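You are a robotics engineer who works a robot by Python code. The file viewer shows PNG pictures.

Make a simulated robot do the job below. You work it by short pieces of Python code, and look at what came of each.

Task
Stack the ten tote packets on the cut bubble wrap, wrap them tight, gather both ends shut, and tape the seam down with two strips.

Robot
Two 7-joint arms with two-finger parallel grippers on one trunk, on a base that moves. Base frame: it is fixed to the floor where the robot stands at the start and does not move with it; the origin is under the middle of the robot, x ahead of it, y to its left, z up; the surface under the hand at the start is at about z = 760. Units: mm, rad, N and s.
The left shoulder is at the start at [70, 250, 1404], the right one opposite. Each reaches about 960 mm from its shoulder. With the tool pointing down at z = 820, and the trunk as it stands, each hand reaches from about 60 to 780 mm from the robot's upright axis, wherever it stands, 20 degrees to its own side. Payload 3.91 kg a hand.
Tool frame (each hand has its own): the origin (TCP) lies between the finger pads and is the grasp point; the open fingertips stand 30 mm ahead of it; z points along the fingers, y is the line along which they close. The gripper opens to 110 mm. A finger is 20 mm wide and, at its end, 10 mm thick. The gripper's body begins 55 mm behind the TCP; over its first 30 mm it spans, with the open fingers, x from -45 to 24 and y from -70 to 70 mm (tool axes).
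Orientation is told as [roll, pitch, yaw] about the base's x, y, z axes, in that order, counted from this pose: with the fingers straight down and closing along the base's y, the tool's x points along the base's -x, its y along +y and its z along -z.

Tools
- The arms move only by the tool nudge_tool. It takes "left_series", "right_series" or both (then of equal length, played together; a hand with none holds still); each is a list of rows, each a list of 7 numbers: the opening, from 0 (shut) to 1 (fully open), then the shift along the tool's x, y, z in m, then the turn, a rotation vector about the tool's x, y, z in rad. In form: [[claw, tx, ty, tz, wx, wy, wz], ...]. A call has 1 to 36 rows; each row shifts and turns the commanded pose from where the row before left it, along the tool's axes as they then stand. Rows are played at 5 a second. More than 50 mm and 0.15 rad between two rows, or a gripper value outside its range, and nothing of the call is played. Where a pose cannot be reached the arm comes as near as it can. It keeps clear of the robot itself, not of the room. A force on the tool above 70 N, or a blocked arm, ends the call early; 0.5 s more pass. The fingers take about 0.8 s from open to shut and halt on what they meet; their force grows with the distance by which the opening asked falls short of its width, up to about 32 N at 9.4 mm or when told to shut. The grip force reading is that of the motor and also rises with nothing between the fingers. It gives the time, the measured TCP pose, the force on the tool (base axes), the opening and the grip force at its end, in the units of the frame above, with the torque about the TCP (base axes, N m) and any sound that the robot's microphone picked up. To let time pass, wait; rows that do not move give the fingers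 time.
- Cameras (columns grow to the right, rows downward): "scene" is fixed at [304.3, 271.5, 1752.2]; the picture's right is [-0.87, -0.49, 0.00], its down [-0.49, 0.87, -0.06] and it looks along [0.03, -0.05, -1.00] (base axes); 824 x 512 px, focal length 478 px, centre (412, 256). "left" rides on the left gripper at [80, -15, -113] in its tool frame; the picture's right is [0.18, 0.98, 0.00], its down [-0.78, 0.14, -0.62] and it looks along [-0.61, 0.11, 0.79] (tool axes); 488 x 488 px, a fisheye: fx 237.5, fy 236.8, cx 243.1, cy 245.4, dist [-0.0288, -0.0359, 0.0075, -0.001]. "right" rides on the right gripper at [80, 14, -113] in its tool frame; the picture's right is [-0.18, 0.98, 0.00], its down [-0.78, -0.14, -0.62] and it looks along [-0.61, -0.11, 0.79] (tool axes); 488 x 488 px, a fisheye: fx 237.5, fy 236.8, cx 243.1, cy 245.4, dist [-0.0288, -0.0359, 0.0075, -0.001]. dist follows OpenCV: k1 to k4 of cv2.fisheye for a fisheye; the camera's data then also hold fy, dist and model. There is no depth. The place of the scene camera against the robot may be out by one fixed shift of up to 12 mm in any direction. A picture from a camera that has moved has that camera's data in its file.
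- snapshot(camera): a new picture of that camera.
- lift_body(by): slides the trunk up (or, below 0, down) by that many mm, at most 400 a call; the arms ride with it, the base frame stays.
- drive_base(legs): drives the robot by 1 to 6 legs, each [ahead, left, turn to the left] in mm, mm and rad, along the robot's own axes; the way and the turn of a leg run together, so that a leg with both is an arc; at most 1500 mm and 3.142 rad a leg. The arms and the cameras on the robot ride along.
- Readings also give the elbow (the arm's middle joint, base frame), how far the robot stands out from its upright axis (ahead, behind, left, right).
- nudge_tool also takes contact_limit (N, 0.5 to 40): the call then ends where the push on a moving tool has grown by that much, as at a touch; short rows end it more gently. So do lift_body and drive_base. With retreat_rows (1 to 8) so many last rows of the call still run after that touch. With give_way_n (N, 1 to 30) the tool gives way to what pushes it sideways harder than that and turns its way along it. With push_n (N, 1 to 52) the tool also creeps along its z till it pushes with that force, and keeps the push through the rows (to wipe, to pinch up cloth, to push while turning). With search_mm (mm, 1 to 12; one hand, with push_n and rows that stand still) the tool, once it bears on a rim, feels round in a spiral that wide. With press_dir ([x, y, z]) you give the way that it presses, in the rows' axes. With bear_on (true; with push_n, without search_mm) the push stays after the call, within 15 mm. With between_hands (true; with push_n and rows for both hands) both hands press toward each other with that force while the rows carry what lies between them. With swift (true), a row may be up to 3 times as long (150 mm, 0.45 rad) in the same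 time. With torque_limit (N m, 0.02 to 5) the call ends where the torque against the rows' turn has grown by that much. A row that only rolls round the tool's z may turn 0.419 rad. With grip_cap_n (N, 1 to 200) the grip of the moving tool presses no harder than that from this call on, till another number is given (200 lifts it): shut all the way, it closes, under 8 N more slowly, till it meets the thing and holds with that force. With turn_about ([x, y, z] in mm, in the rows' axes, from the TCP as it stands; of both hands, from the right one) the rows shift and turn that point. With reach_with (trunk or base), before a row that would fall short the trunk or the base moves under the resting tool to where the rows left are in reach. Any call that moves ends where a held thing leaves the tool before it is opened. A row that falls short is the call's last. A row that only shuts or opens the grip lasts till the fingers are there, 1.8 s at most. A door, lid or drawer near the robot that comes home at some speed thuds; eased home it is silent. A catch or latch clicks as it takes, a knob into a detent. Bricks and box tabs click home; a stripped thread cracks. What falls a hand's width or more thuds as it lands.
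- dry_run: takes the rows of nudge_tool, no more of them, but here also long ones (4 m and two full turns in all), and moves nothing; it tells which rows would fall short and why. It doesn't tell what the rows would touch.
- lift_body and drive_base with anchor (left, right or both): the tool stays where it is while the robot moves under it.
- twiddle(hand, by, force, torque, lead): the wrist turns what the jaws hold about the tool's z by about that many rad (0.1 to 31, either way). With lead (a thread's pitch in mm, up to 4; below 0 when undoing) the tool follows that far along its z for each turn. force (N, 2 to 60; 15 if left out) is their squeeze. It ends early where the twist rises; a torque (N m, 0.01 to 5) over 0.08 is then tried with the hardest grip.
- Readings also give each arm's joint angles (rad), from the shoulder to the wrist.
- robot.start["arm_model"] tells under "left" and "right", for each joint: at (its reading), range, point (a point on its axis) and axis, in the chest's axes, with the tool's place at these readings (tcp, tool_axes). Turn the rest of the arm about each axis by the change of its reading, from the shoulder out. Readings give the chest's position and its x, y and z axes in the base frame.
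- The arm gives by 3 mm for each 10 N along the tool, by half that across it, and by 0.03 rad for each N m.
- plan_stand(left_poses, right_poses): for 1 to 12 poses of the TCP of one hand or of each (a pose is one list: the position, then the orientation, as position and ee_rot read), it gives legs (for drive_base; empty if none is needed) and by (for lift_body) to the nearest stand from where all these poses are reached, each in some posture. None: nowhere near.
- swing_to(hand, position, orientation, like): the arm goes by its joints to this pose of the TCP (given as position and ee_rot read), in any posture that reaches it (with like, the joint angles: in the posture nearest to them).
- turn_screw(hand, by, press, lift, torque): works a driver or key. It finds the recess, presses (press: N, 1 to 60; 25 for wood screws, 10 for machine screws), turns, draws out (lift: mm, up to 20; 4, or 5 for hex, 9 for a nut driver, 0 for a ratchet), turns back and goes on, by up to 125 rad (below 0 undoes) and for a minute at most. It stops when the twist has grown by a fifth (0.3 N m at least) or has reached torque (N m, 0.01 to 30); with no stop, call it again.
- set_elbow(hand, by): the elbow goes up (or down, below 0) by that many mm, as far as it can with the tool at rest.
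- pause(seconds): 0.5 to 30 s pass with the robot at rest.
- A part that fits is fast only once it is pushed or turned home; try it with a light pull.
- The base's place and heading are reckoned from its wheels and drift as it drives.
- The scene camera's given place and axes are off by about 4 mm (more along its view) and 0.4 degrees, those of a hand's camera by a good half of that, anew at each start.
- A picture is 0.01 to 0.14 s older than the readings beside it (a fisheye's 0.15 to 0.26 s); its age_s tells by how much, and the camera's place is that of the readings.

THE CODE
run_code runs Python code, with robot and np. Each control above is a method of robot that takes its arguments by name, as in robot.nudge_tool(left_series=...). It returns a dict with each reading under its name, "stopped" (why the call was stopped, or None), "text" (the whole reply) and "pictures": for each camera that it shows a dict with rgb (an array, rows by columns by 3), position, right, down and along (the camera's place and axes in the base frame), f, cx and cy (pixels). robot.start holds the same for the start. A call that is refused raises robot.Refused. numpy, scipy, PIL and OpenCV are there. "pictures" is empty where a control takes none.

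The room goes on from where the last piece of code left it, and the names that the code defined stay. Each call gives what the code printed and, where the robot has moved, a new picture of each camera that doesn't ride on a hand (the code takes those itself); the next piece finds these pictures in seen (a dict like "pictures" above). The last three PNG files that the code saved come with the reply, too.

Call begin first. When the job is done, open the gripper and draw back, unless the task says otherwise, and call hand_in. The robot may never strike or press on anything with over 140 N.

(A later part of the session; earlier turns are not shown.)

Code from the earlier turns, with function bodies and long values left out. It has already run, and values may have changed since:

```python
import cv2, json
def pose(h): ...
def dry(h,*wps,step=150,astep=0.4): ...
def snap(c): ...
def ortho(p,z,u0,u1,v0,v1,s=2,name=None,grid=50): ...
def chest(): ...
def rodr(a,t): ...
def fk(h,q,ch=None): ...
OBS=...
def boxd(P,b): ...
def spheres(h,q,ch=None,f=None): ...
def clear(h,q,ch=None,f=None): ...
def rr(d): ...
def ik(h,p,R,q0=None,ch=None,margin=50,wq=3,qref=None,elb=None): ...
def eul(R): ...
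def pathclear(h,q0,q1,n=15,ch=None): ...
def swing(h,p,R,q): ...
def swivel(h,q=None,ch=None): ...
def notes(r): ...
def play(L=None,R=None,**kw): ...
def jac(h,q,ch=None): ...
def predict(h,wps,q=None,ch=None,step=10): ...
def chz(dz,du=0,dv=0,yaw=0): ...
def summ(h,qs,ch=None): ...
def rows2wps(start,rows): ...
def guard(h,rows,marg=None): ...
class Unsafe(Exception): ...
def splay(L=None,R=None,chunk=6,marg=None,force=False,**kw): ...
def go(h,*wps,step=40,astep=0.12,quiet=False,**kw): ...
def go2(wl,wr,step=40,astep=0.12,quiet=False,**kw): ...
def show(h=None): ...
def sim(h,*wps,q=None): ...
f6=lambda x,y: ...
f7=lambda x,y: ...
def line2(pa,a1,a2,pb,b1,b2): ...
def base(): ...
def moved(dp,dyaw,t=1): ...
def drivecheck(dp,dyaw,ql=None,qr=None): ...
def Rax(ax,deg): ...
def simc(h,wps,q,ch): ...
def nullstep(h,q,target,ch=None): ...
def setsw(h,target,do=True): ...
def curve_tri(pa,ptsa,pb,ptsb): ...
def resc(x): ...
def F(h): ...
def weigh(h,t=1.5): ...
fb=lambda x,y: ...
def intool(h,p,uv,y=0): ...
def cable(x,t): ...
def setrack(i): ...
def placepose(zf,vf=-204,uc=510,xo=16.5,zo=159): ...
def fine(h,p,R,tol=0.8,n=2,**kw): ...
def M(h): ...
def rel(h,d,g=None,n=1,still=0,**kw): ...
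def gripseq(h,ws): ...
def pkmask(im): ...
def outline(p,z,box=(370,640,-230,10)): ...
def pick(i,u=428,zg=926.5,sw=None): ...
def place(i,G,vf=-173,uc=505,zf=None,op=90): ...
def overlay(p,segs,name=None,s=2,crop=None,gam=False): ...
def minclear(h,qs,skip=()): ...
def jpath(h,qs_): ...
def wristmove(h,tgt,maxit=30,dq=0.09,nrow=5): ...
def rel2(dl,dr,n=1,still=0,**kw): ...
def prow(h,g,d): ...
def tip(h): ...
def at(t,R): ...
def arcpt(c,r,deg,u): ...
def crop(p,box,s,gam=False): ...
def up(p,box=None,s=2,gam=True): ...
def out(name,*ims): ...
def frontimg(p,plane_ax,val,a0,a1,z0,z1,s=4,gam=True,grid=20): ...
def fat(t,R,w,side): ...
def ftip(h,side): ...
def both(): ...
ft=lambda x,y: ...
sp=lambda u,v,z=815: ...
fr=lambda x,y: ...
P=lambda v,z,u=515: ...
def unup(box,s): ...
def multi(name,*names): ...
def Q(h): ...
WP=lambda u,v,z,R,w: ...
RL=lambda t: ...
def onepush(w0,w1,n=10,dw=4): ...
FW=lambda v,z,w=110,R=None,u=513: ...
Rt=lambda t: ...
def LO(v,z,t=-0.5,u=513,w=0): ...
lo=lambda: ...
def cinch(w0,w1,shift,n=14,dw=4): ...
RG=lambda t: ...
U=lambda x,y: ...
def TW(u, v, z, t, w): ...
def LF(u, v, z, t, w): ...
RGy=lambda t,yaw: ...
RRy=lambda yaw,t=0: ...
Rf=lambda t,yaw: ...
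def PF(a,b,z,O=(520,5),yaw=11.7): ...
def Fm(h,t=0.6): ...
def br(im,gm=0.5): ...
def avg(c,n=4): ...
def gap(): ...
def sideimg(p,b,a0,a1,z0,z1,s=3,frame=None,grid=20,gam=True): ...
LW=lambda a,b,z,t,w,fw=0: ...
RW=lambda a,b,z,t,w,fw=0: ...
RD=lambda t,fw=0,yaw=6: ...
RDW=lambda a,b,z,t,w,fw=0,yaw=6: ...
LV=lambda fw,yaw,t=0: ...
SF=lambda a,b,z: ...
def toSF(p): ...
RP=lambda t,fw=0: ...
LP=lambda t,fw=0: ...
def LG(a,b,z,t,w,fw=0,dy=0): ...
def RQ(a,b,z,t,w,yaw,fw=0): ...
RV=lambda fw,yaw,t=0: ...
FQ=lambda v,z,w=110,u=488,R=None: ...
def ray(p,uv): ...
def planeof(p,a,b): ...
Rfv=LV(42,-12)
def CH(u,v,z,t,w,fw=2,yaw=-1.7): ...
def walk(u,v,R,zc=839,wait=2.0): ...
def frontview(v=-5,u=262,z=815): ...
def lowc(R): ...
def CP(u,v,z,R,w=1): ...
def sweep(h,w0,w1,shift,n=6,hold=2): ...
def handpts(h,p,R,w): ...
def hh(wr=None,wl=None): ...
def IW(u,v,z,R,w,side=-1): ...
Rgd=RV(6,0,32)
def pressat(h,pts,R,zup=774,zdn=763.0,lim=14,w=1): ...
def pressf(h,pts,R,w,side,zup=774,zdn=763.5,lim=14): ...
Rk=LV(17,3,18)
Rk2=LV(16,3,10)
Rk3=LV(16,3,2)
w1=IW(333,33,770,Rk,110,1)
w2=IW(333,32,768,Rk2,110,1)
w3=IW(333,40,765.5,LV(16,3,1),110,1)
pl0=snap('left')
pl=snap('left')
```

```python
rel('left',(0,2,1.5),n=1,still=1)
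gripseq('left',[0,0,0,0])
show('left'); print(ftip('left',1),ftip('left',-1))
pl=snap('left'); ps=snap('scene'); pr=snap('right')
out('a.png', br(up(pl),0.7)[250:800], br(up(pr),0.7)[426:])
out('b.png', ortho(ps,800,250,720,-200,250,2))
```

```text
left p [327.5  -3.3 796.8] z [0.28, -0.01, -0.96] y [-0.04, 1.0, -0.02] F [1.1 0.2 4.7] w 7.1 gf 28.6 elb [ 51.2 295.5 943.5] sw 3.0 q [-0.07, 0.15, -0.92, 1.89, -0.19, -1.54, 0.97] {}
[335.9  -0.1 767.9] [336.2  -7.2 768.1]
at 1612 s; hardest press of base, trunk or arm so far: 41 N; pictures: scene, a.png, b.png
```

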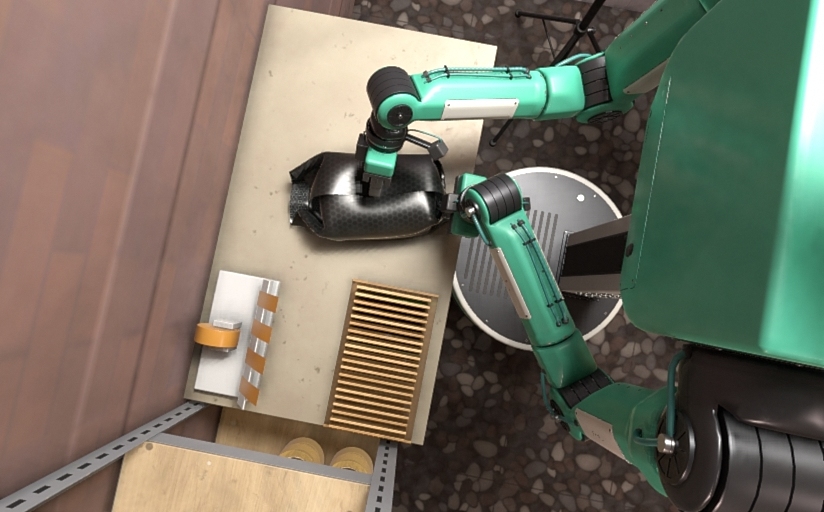

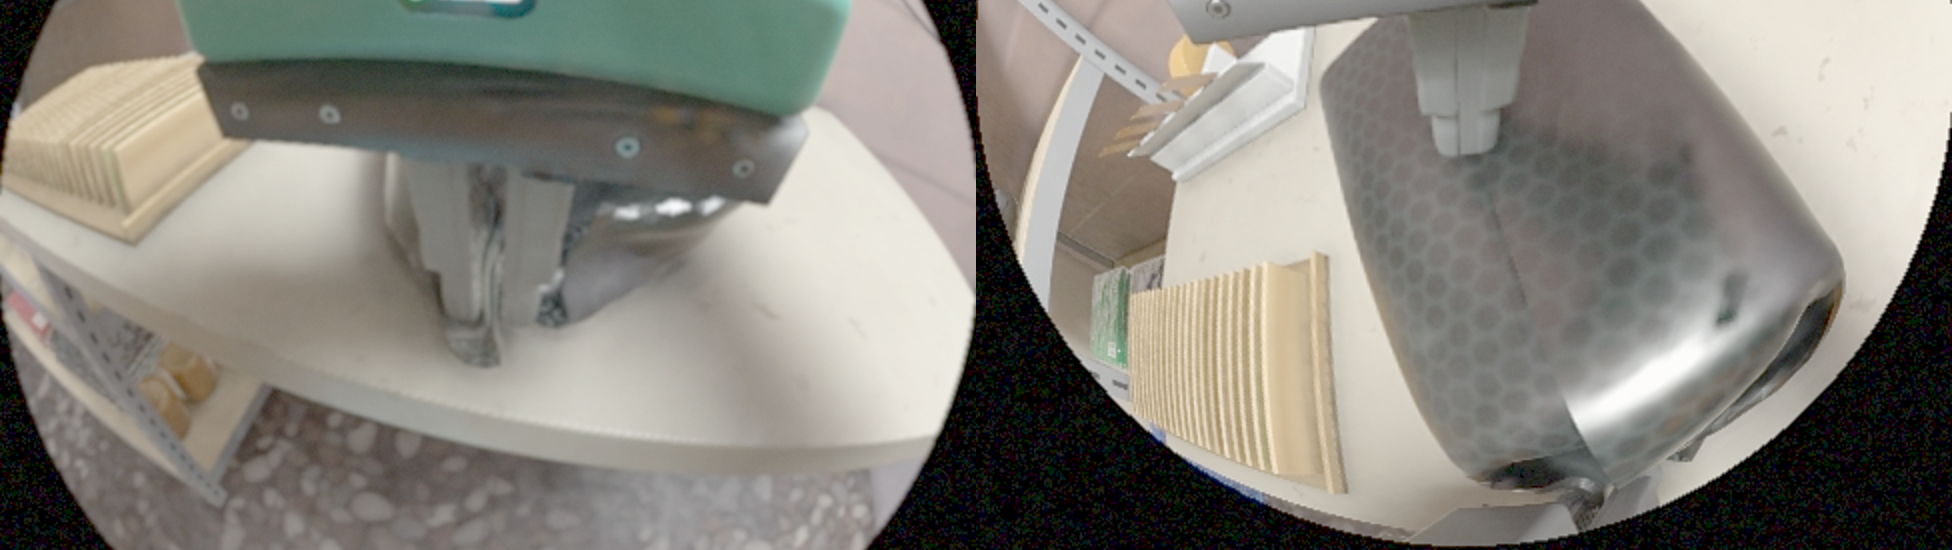

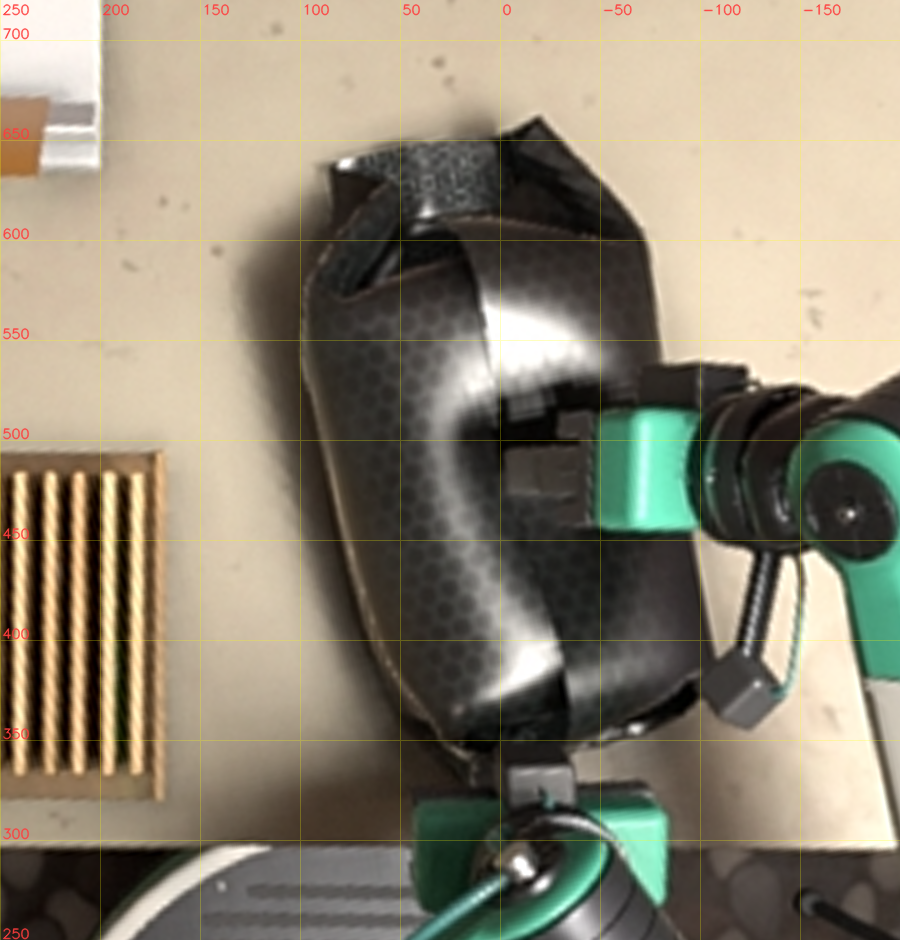

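```python
rel('left',(0,15,2),n=5,still=1)
ps=snap('scene'); im0=ortho(ps,800,250,720,-150,170,2)
gripseq('left',[15,25,35,35])
show('left')
pl=snap('left'); ps=snap('scene')
out('a.png', br(up(pl),0.7)[250:800])
out('b.png', im0, ortho(ps,800,250,720,-150,170,2))
```

```text
left p [327.8  12.1 798.1] z [0.28, -0.01, -0.96] y [-0.04, 1.0, -0.02] F [-1.2  0.8  1.6] w 34.9 gf 0.0 elb [ 47.4 310.  943.4] sw 4.3 q [-0.08, 0.18, -0.9, 1.92, -0.17, -1.54, 0.96] {}
at 1615 s; hardest press of base, trunk or arm so far: 41 N; pictures: scene, a.png, b.png
```

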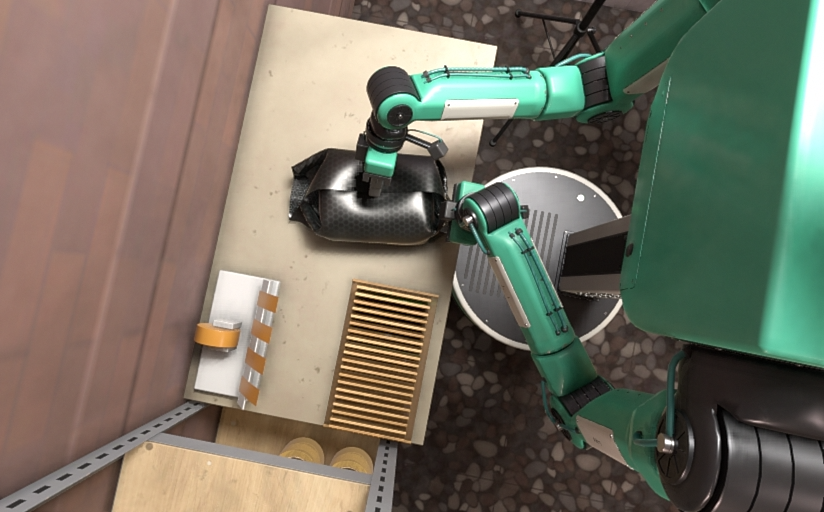

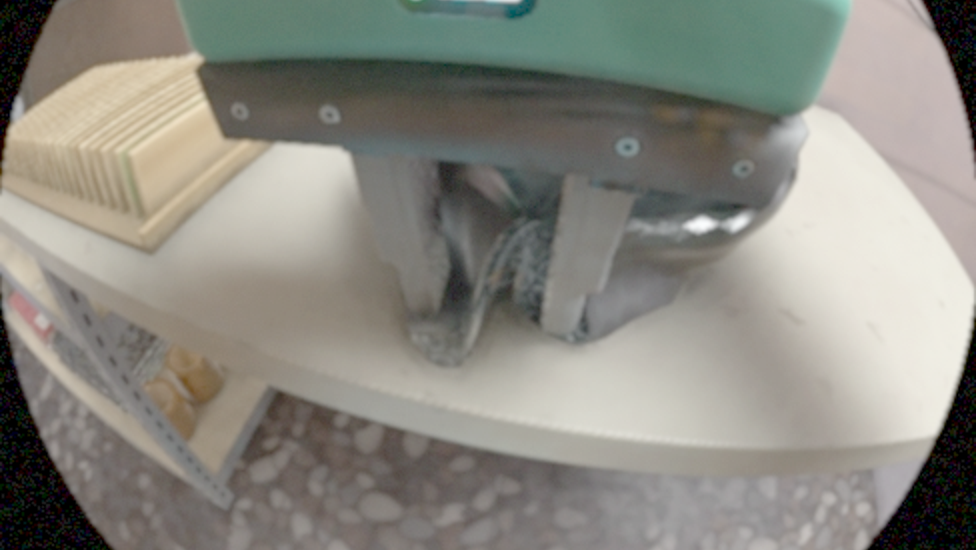

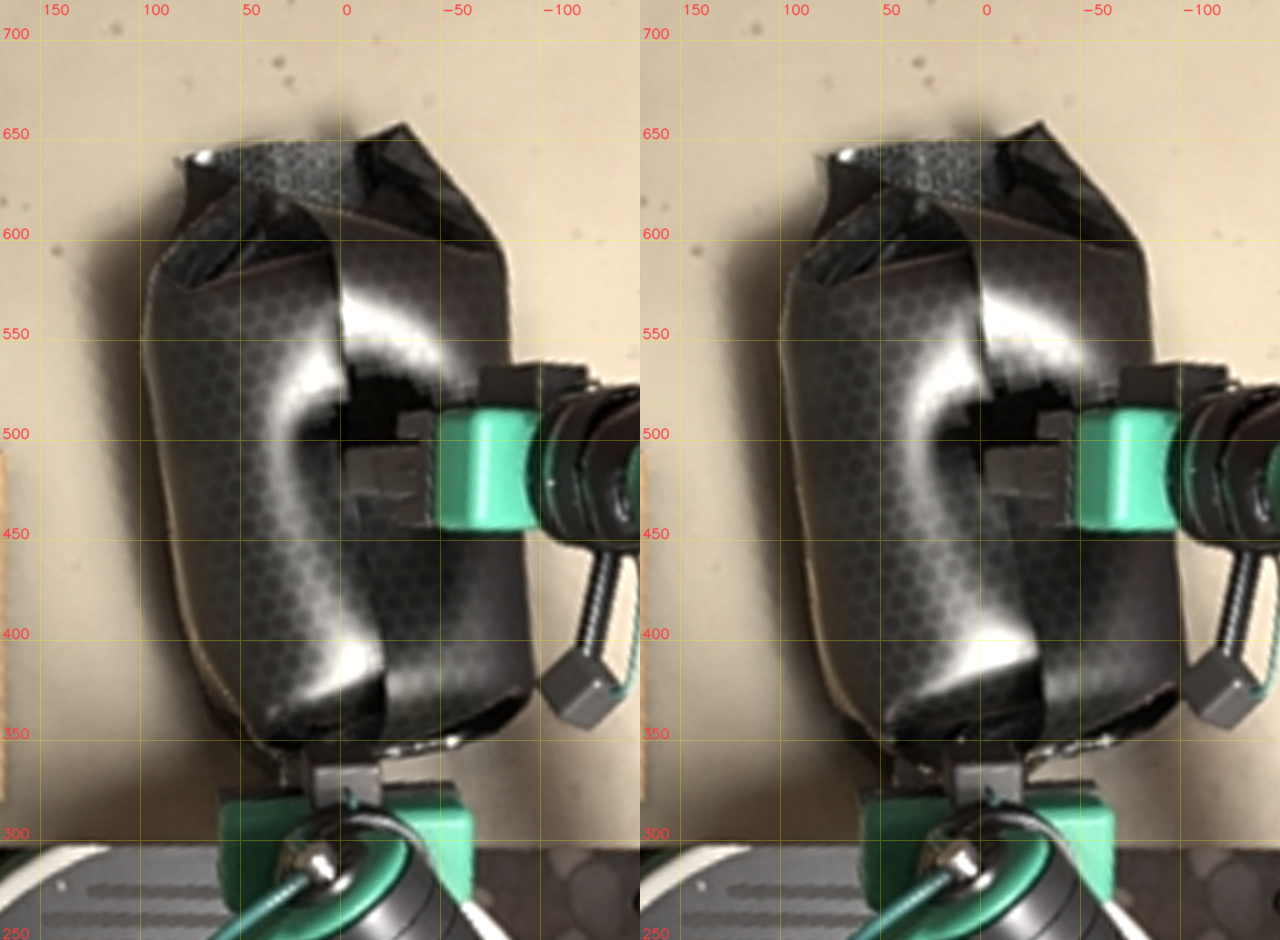

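```python
gripseq('left',[45,45])
Rk3=pose('left')[1]
p=tip('left')
go('left',WP(p[0]-25,p[1],p[2]+6,Rk3,45),WP(285,p[1],800,Rk3,60),step=8,quiet=True)
print(sim('left',WP(262,10,830,Rfv,110),WP(255,0,800,LV(48,-12),110)))
setsw('left',38)
go('left',WP(262,10,850,Rfv,110))
p1=avg('left',2)
go('left',WP(255,0,800,LV(48,-12),110))
p2=avg('left',2); ps=snap('scene')
out('a.png', br(up(p1),0.7)[250:800], br(up(p2),0.7)[250:800])
out('b.png', ortho(ps,800,250,720,-150,170,2))
```

```text
left {} lim [0.91, 0.61, 1.33, 0.38, 1.99, 0.38, 1.78] q [-0.24, 0.4, -1.23, 2.0, -0.87, -1.18, 1.22] elb [-16.5 386.3 974.7] -12.1
[-0.2  0.4 -1.2  2.  -0.9 -1.2  1.2]
left swivel 37.5 dz 43.5
left p [242.8  15.2 873.7] z [0.65, -0.14, -0.74] y [0.2, 0.98, -0.01] F [ 0.2  0.8 -1.1] w 110.1 gf 0.0 elb [214.2 399.1 996.1] sw 31.3 q [0.41, 0.43, -1.84, 2.19, -0.45, -1.69, 1.56] {}
left p [231.6   4.  818.4] z [0.73, -0.15, -0.67] y [0.21, 0.98, 0.0] F [-0.4 -0.2  1.2] w 110.1 gf 0.0 elb [199.2 382.8 988.1] sw 27.6 q [0.37, 0.39, -1.92, 2.0, -0.61, -1.61, 1.68] {}
at 1622 s; hardest press of base, trunk or arm so far: 41 N; pictures: scene, a.png, b.png
```

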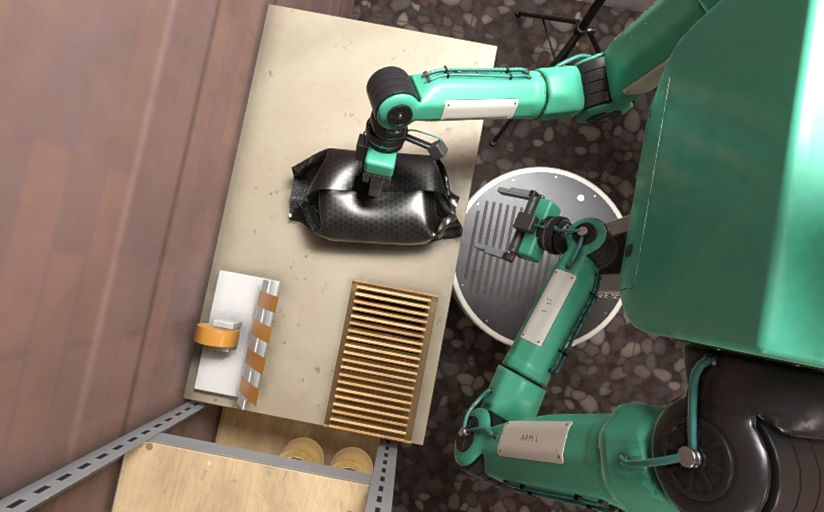

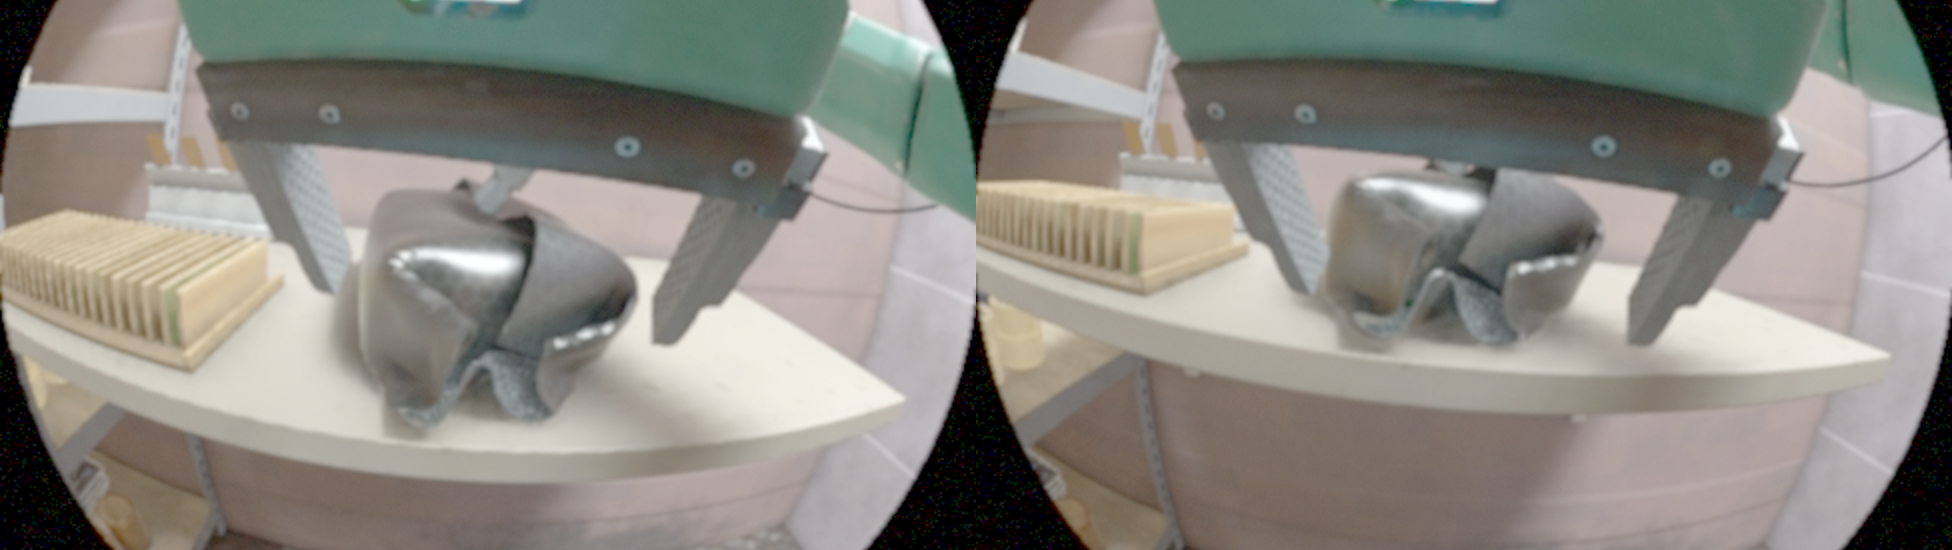

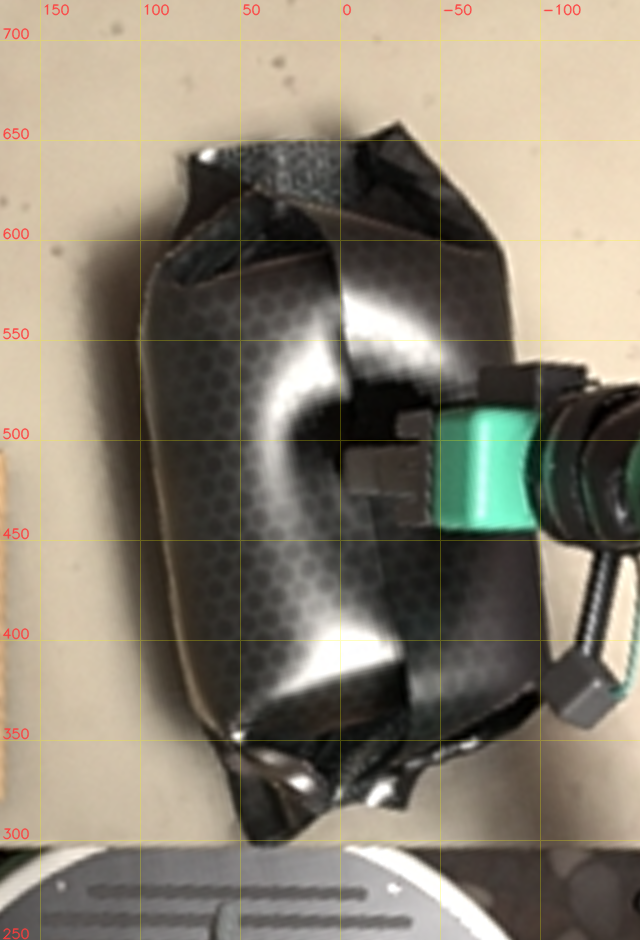

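```python
pr=avg('right',3); ps=avg('scene',3)
a=br(up(p1),0.7)[400:720,320:680]; b=br(up(p2),0.7)[380:700,300:660]
out('a.png', cv2.resize(a,None,fx=2.5,fy=2.5,interpolation=cv2.INTER_CUBIC), cv2.resize(b,None,fx=2.5,fy=2.5,interpolation=cv2.INTER_CUBIC))
out('b.png', br(up(pr),0.7), br(ortho(ps,835,280,700,-130,130,2.3),0.6))
show('right'); print(tip('right'))
```

```text
right p [477.6 -12.9 877.4] z [0.09, 0.53, -0.84] y [-0.05, 0.85, 0.53] F [ 0.1 -0.3  0.3] w 0.0 gf 23.4 elb [ 122.4 -236.2  943.3] sw 0.5 q [0.08, -0.02, -0.34, 1.8, 0.5, -1.58, 0.4] {'soft': 71}
[480.3   3.  852.1]
at 1622 s; hardest press of base, trunk or arm so far: 41 N; pictures: a.png, b.png
```

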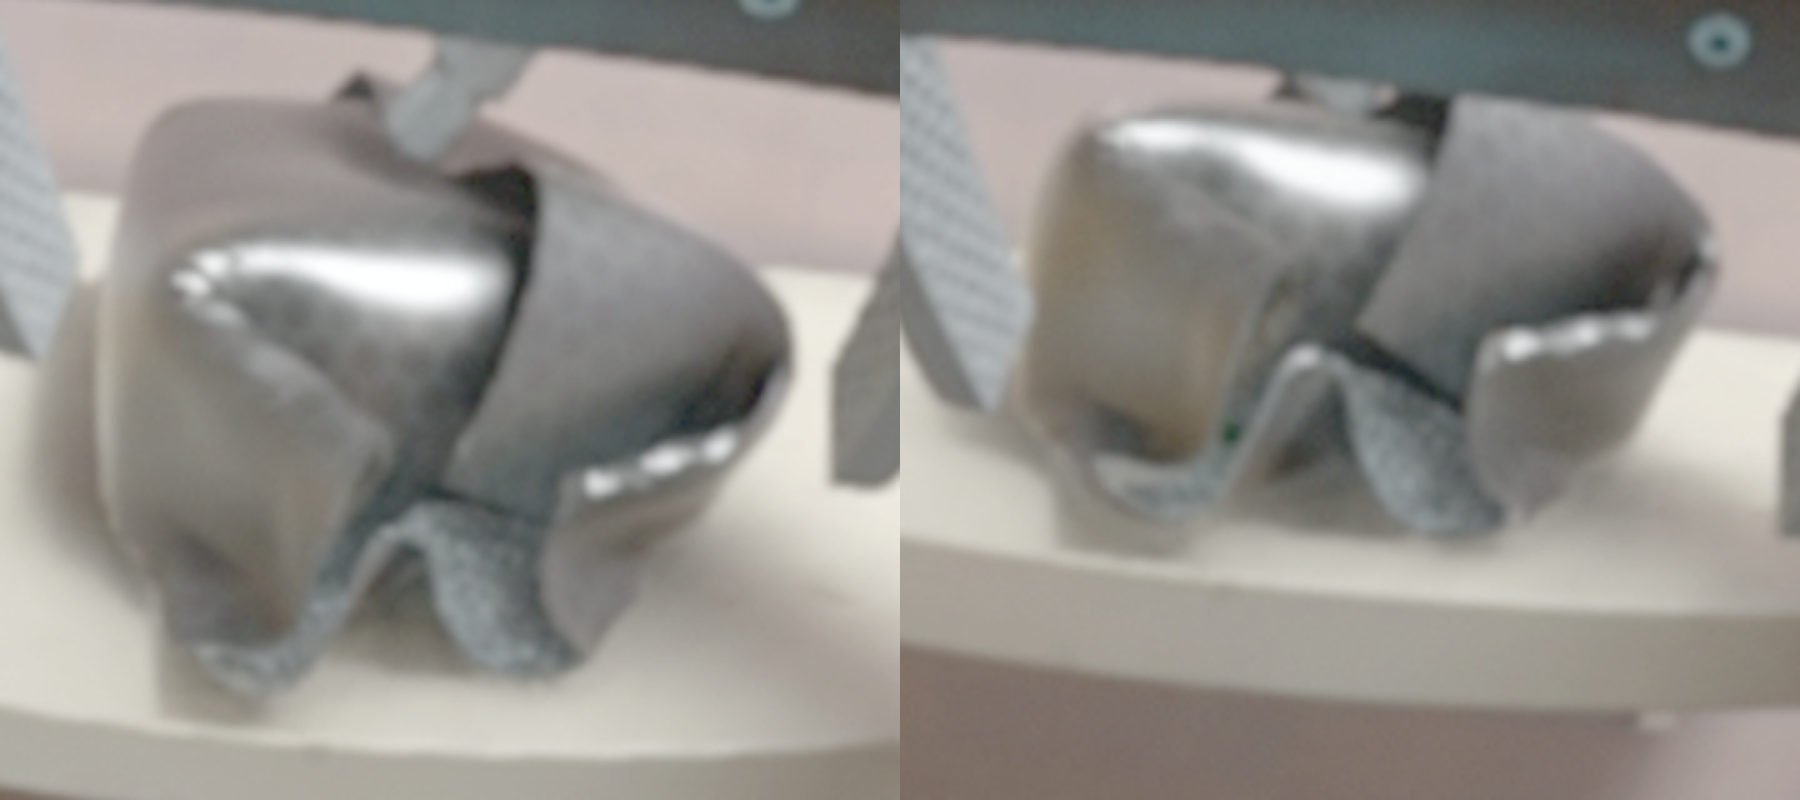

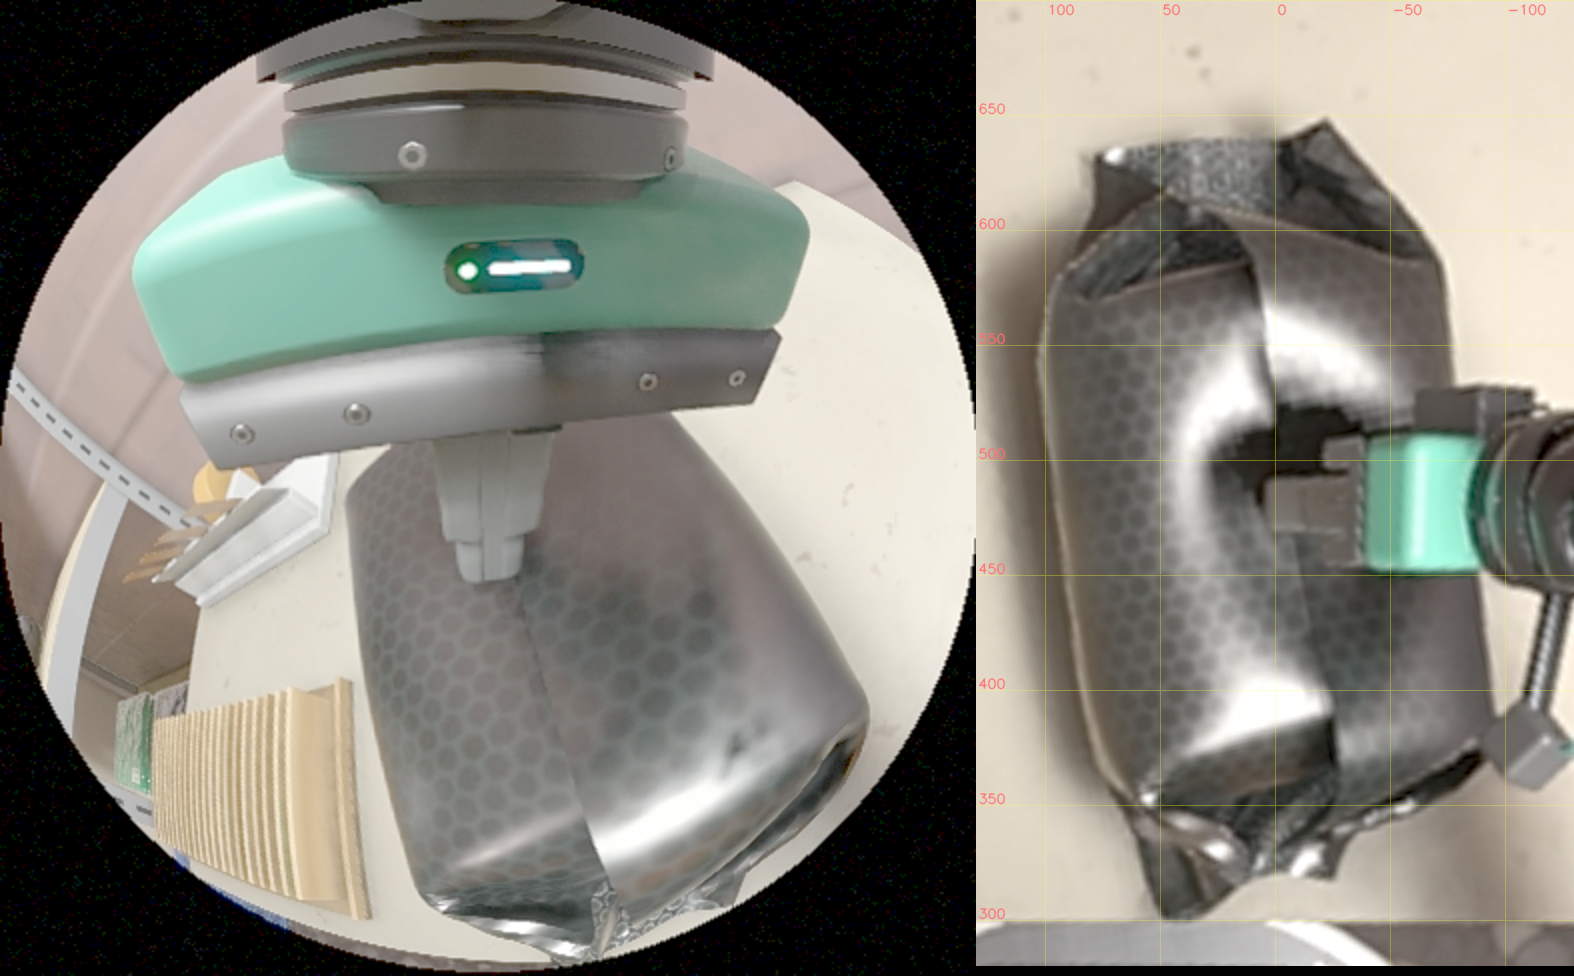

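```python
print(OBS)
for t in (40,50,60):
    R_=RV(6,5,t)
    print(t); sim('right',WP(480,-60,870,R_,55),WP(480,-45,815,R_,55))
```

```text
{'post1': ([346, 485, 0], [387, 530, 2000]), 'post2': ([762, 478, 0], [810, 525, 2000]), 'board': ([346, 485, 915], [810, 1300, 957]), 'board2': ([350, 478, 1290], [810, 1300, 1340]), 'wall': ([812, -1500, 0], [900, 1500, 2500]), 'table': ([290, -378, 700], [792, 474, 760]), 'rack': ([315, 170, 700], [500, 470, 822]), 'soft': ([-700, -1200, 780], [50, -400, 1550]), 'pole': ([-20, -900, 0], [130, -620, 1300]), 'soft2': ([-700, -1200, 780], [-80, -330, 1550]), 'divid': ([315, 170, 700], [500, 470, 822]), 'bottle': ([390, 560, 950], [490, 700, 1200]), 'tape': ([603, 222, 750], [780, 450, 893])}
40
right {'soft': 68, 'soft2': 90} lim [1.22, 0.38, 2.22, 0.7, 2.09, 0.36, 2.6] q [0.07, 0.06, -0.22, 1.68, 0.75, -1.52, 0.14] elb [ 115.8 -270.4  943.6] 5.3
50
right {'table': 112, 'soft': 68, 'soft2': 90} lim [1.21, 0.38, 2.22, 0.71, 1.92, 0.39, 2.6] q [0.06, 0.05, -0.15, 1.6, 0.92, -1.51, 0.03] elb [ 113.6 -268.   943.2] 4.3
60
right {'table': 89, 'soft': 70, 'soft2': 90, 'cable': 108} lim [1.21, 0.38, 2.22, 0.71, 1.75, 0.39, 2.6] q [0.07, 0.03, -0.08, 1.51, 1.09, -1.53, -0.09] elb [ 116.2 -263.9  943.4] 3.1
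at 1622 s; hardest press of base, trunk or arm so far: 41 N; pictures: none, as the robot has not moved
```

```python
go('left',WP(262,0,855,Rfv,110),quiet=True)
def fz(p,x0=300,x1=700,y0=380,y1=720,s=2.2): return cv2.resize(br(up(p),0.7)[y0:y1,x0:x1],None,fx=s,fy=s,interpolation=cv2.INTER_CUBIC)
q0=avg('left',2)
rel('right',(0,0,20),n=4,still=2)
q1=avg('left',2); ps=avg('scene',2)
out('a.png',fz(q0),fz(q1))
out('b.png', br(up(avg('right',2)),0.7), br(ortho(ps,835,280,700,-130,130,2.3),0.6))
```

```text
at 1625 s; hardest press of base, trunk or arm so far: 41 N; pictures: scene, a.png, b.png
```

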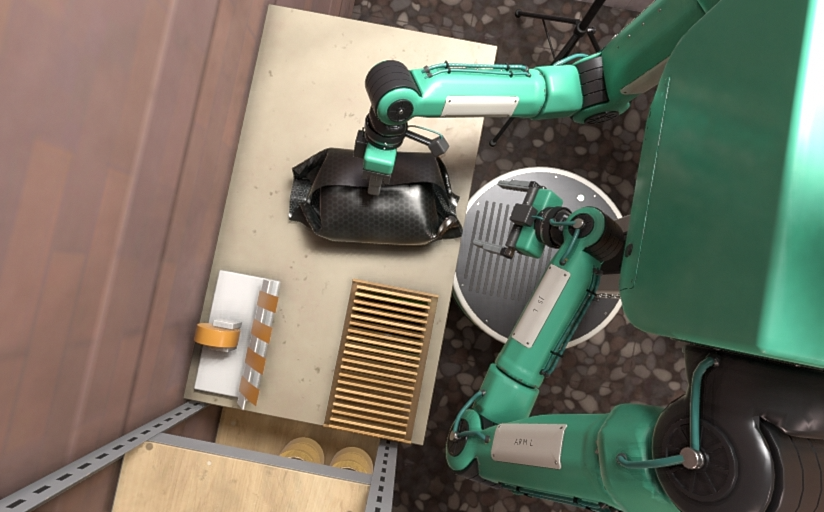

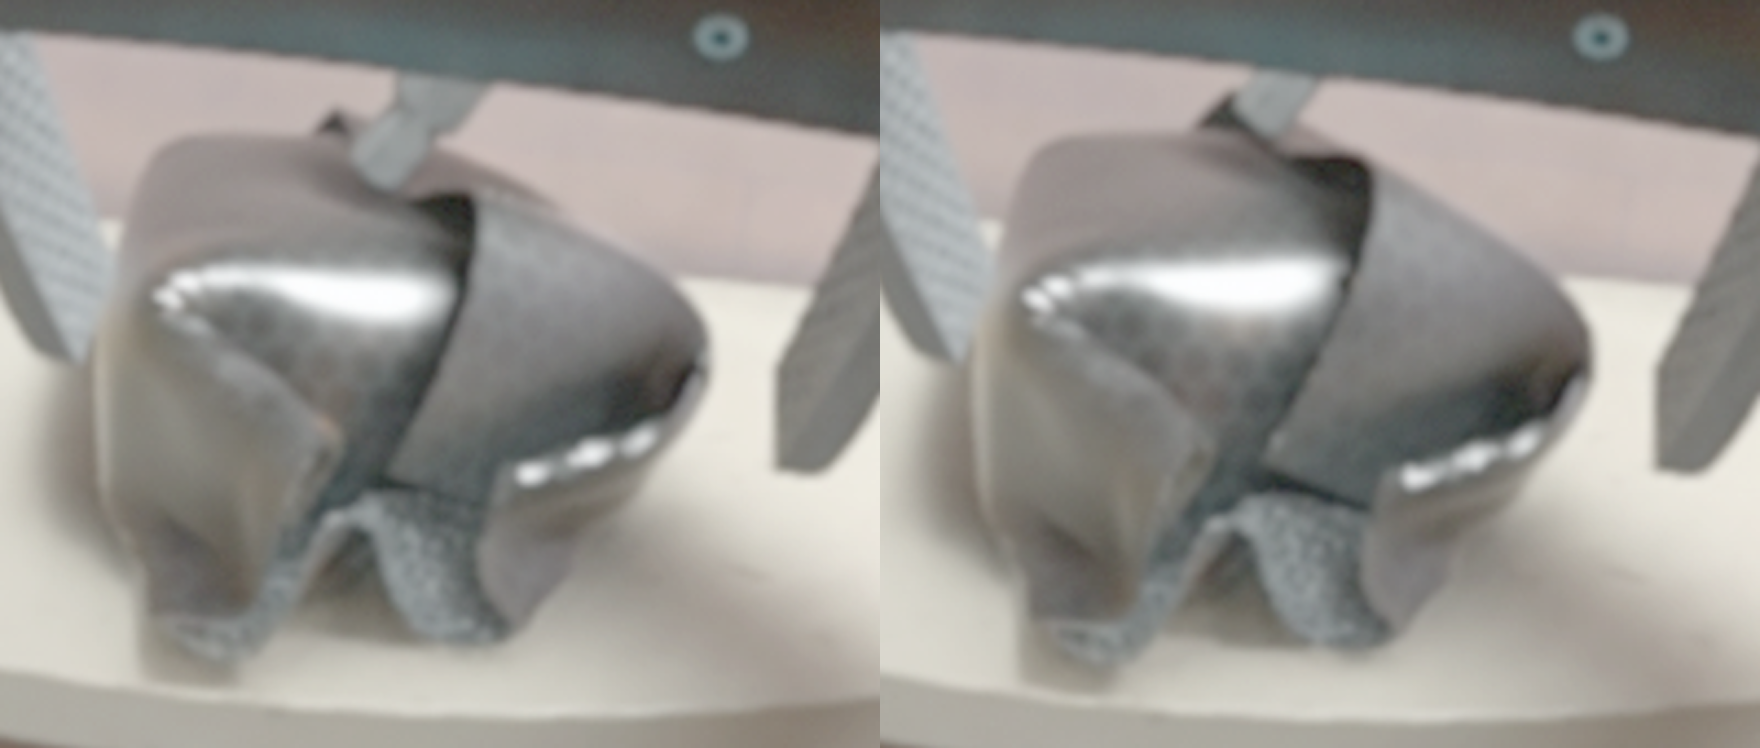

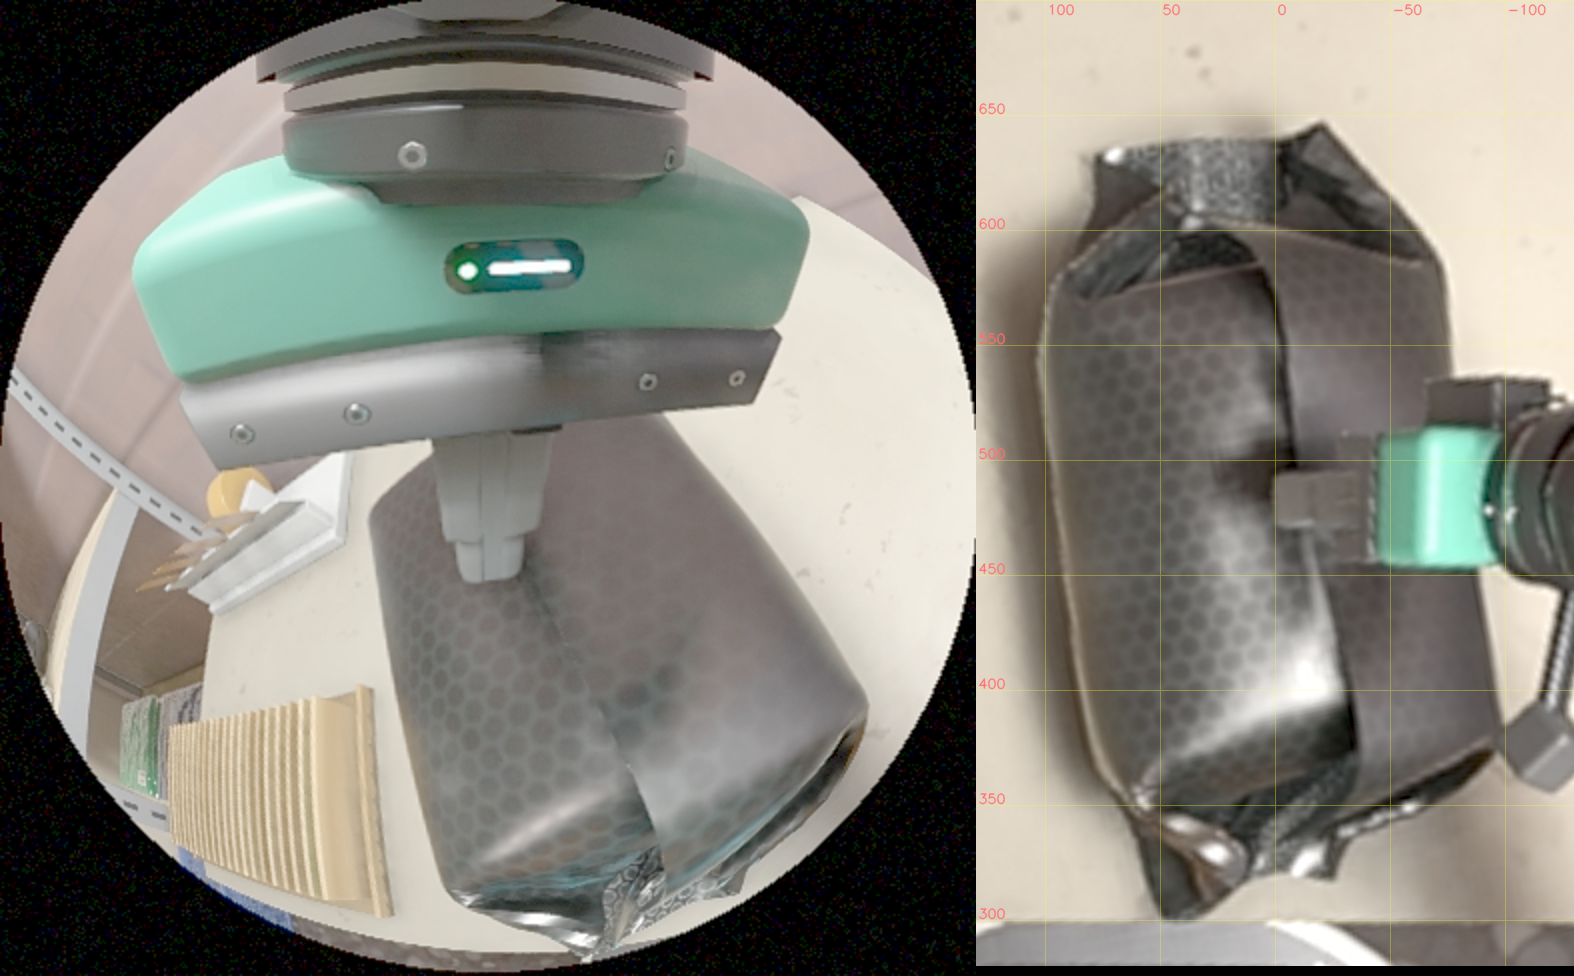

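```python
Rs=RV(6,5,50)
go('right',WP(480,3,888,Rgd,0),WP(482,-30,890,RV(6,3,42),0),step=10,astep=0.06,quiet=True)
q0=avg('left',2)
go('right',WP(484,-58,882,Rs,0),step=10,astep=0.06,quiet=True)
go('right',IW(484,-55,884,Rs,55,1),step=8,astep=0.06,quiet=True)
rel('right',(0,0,0),still=2)
print(ftip('right',1),ftip('right',-1)); show('right')
q1=avg('left',2); ps=avg('scene',2)
out('a.png',fz(q0,y0=340),fz(q1,y0=340))
out('b.png', br(up(avg('right',2)),0.7), br(ortho(ps,835,280,700,-130,130,2.3),0.6))
```

```text
[483.5 -55.1 884.3] [491.1 -89.8 842.6]
right p [487.4 -95.5 882.6] z [-0.0, 0.77, -0.64] y [-0.14, 0.63, 0.76] F [ 0.5 -0.3 -0.5] w 54.8 gf 0.1 elb [ 121.5 -281.7  945.5] sw 6.5 q [0.08, 0.08, -0.1, 1.72, 0.96, -1.63, 0.1] {'soft': 66}
at 1631 s; hardest press of base, trunk or arm so far: 41 N; pictures: scene, a.png, b.png
```

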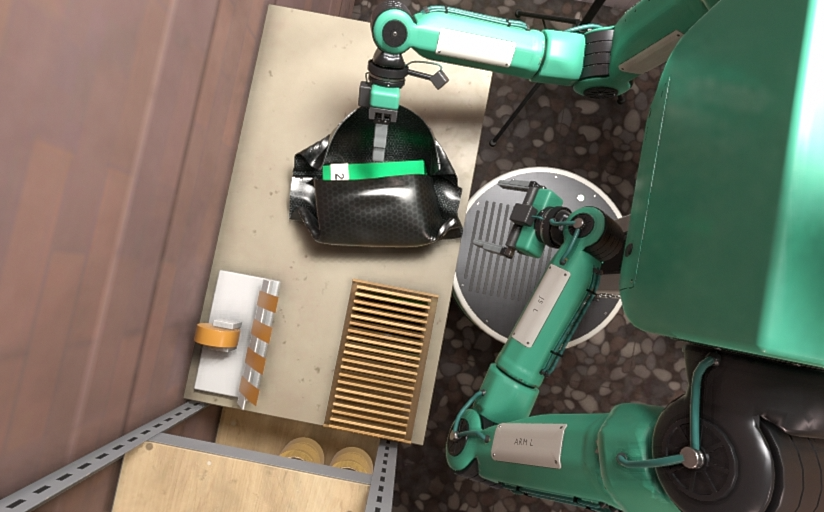

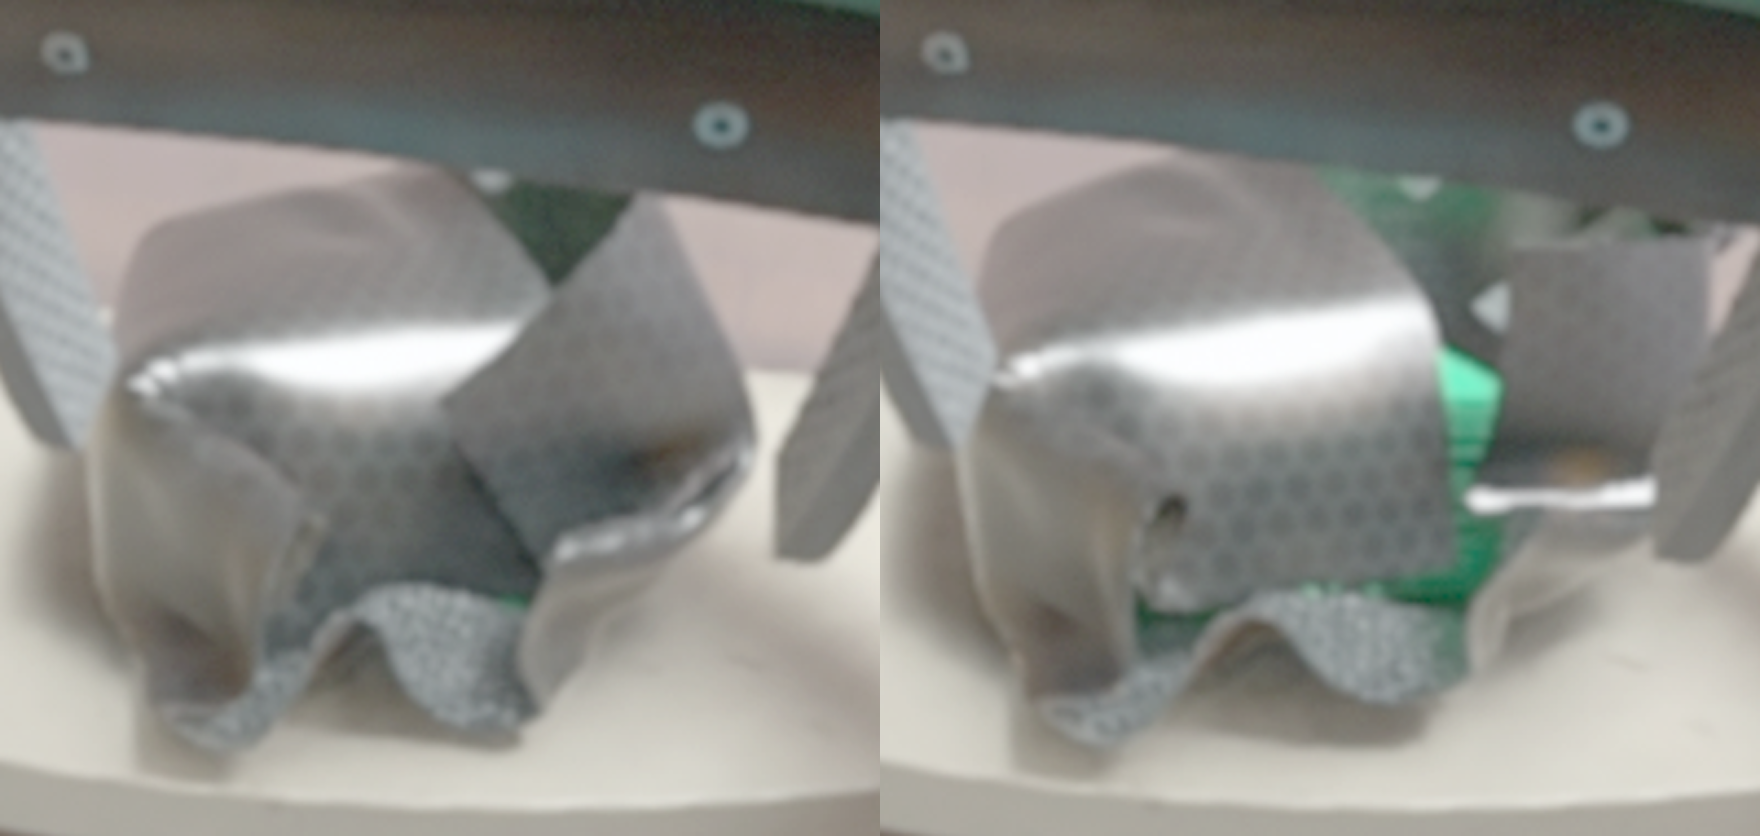

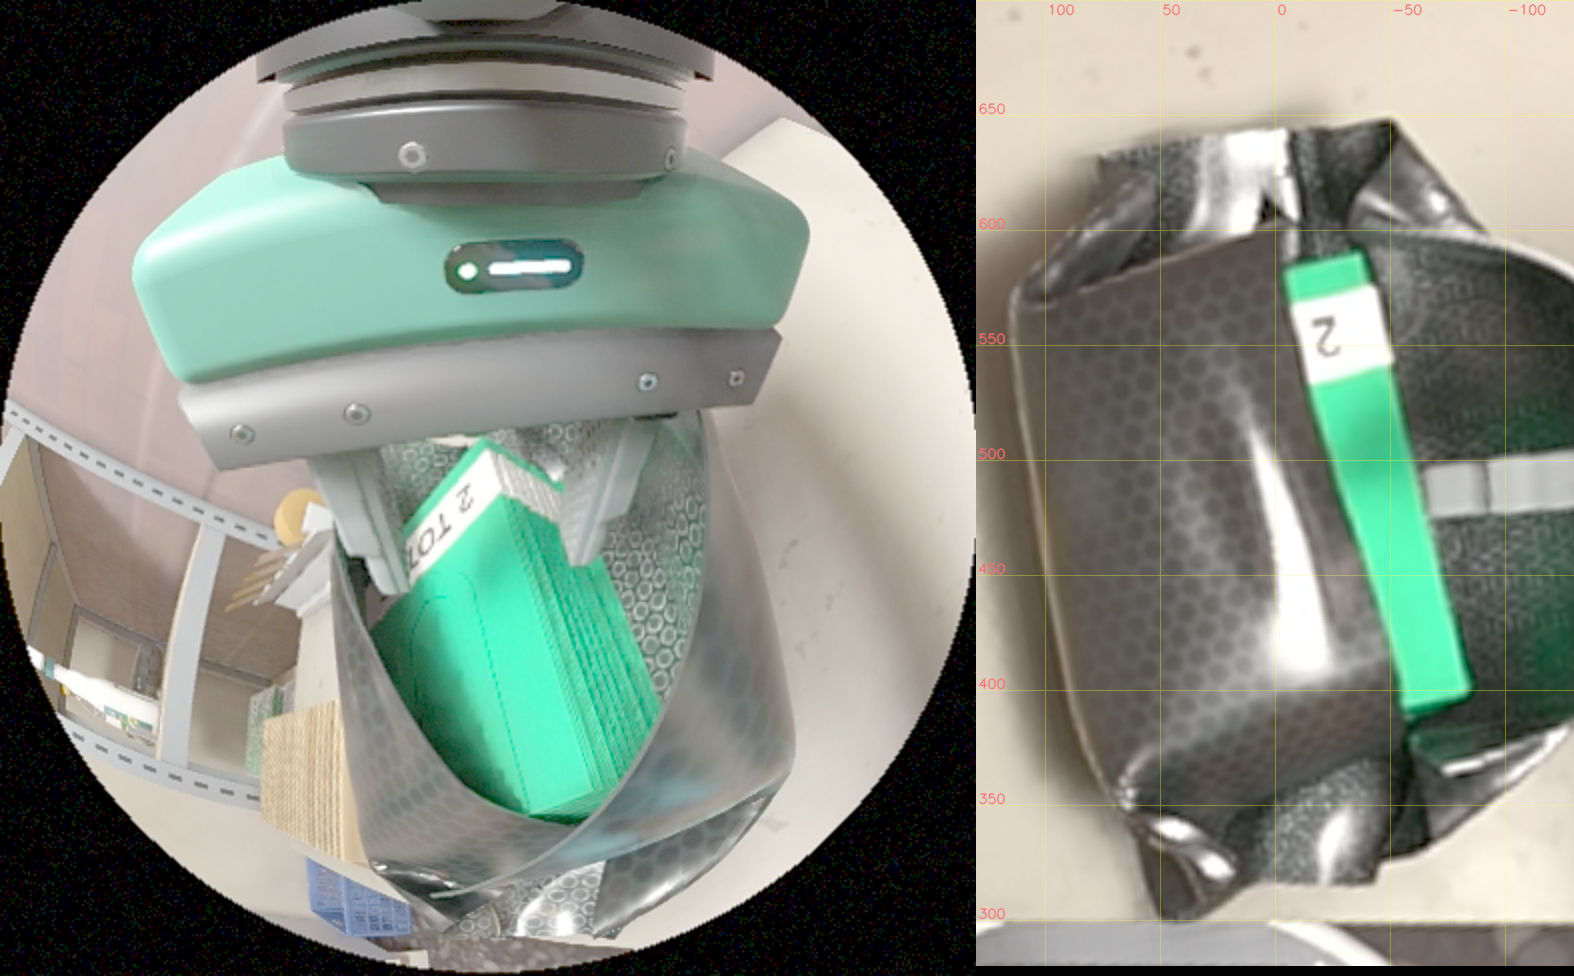

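```python
ps0=ps
go('right',WP(484,-62,878,Rs,0),step=8,astep=0.06,quiet=True)
rel('right',(0,0,0),still=2)
go('right',WP(482,-30,888,RV(6,3,42),0),WP(480,3,890,Rgd,0),WP(480,20,895,RV(6,0,20),0),step=10,astep=0.06,quiet=True)
rel('right',(0,0,0),still=2)
q0=avg('left',2); ps=avg('scene',2)
out('a.png',fz(q0,y0=340), br(ortho(ps,835,280,700,-180,130,2),0.6))
show('right')
```

```text
right p [475.6   8.7 924.6] z [0.1, 0.34, -0.93] y [-0.04, 0.94, 0.34] F [-0.6 -0.4 -0.4] w 0.1 gf 23.8 elb [ 158.3 -220.8  952.3] sw 2.3 q [0.18, -0.05, -0.48, 1.86, 0.3, -1.77, 0.56] {'soft': 73}
at 1637 s; hardest press of base, trunk or arm so far: 41 N; pictures: scene, a.png
```

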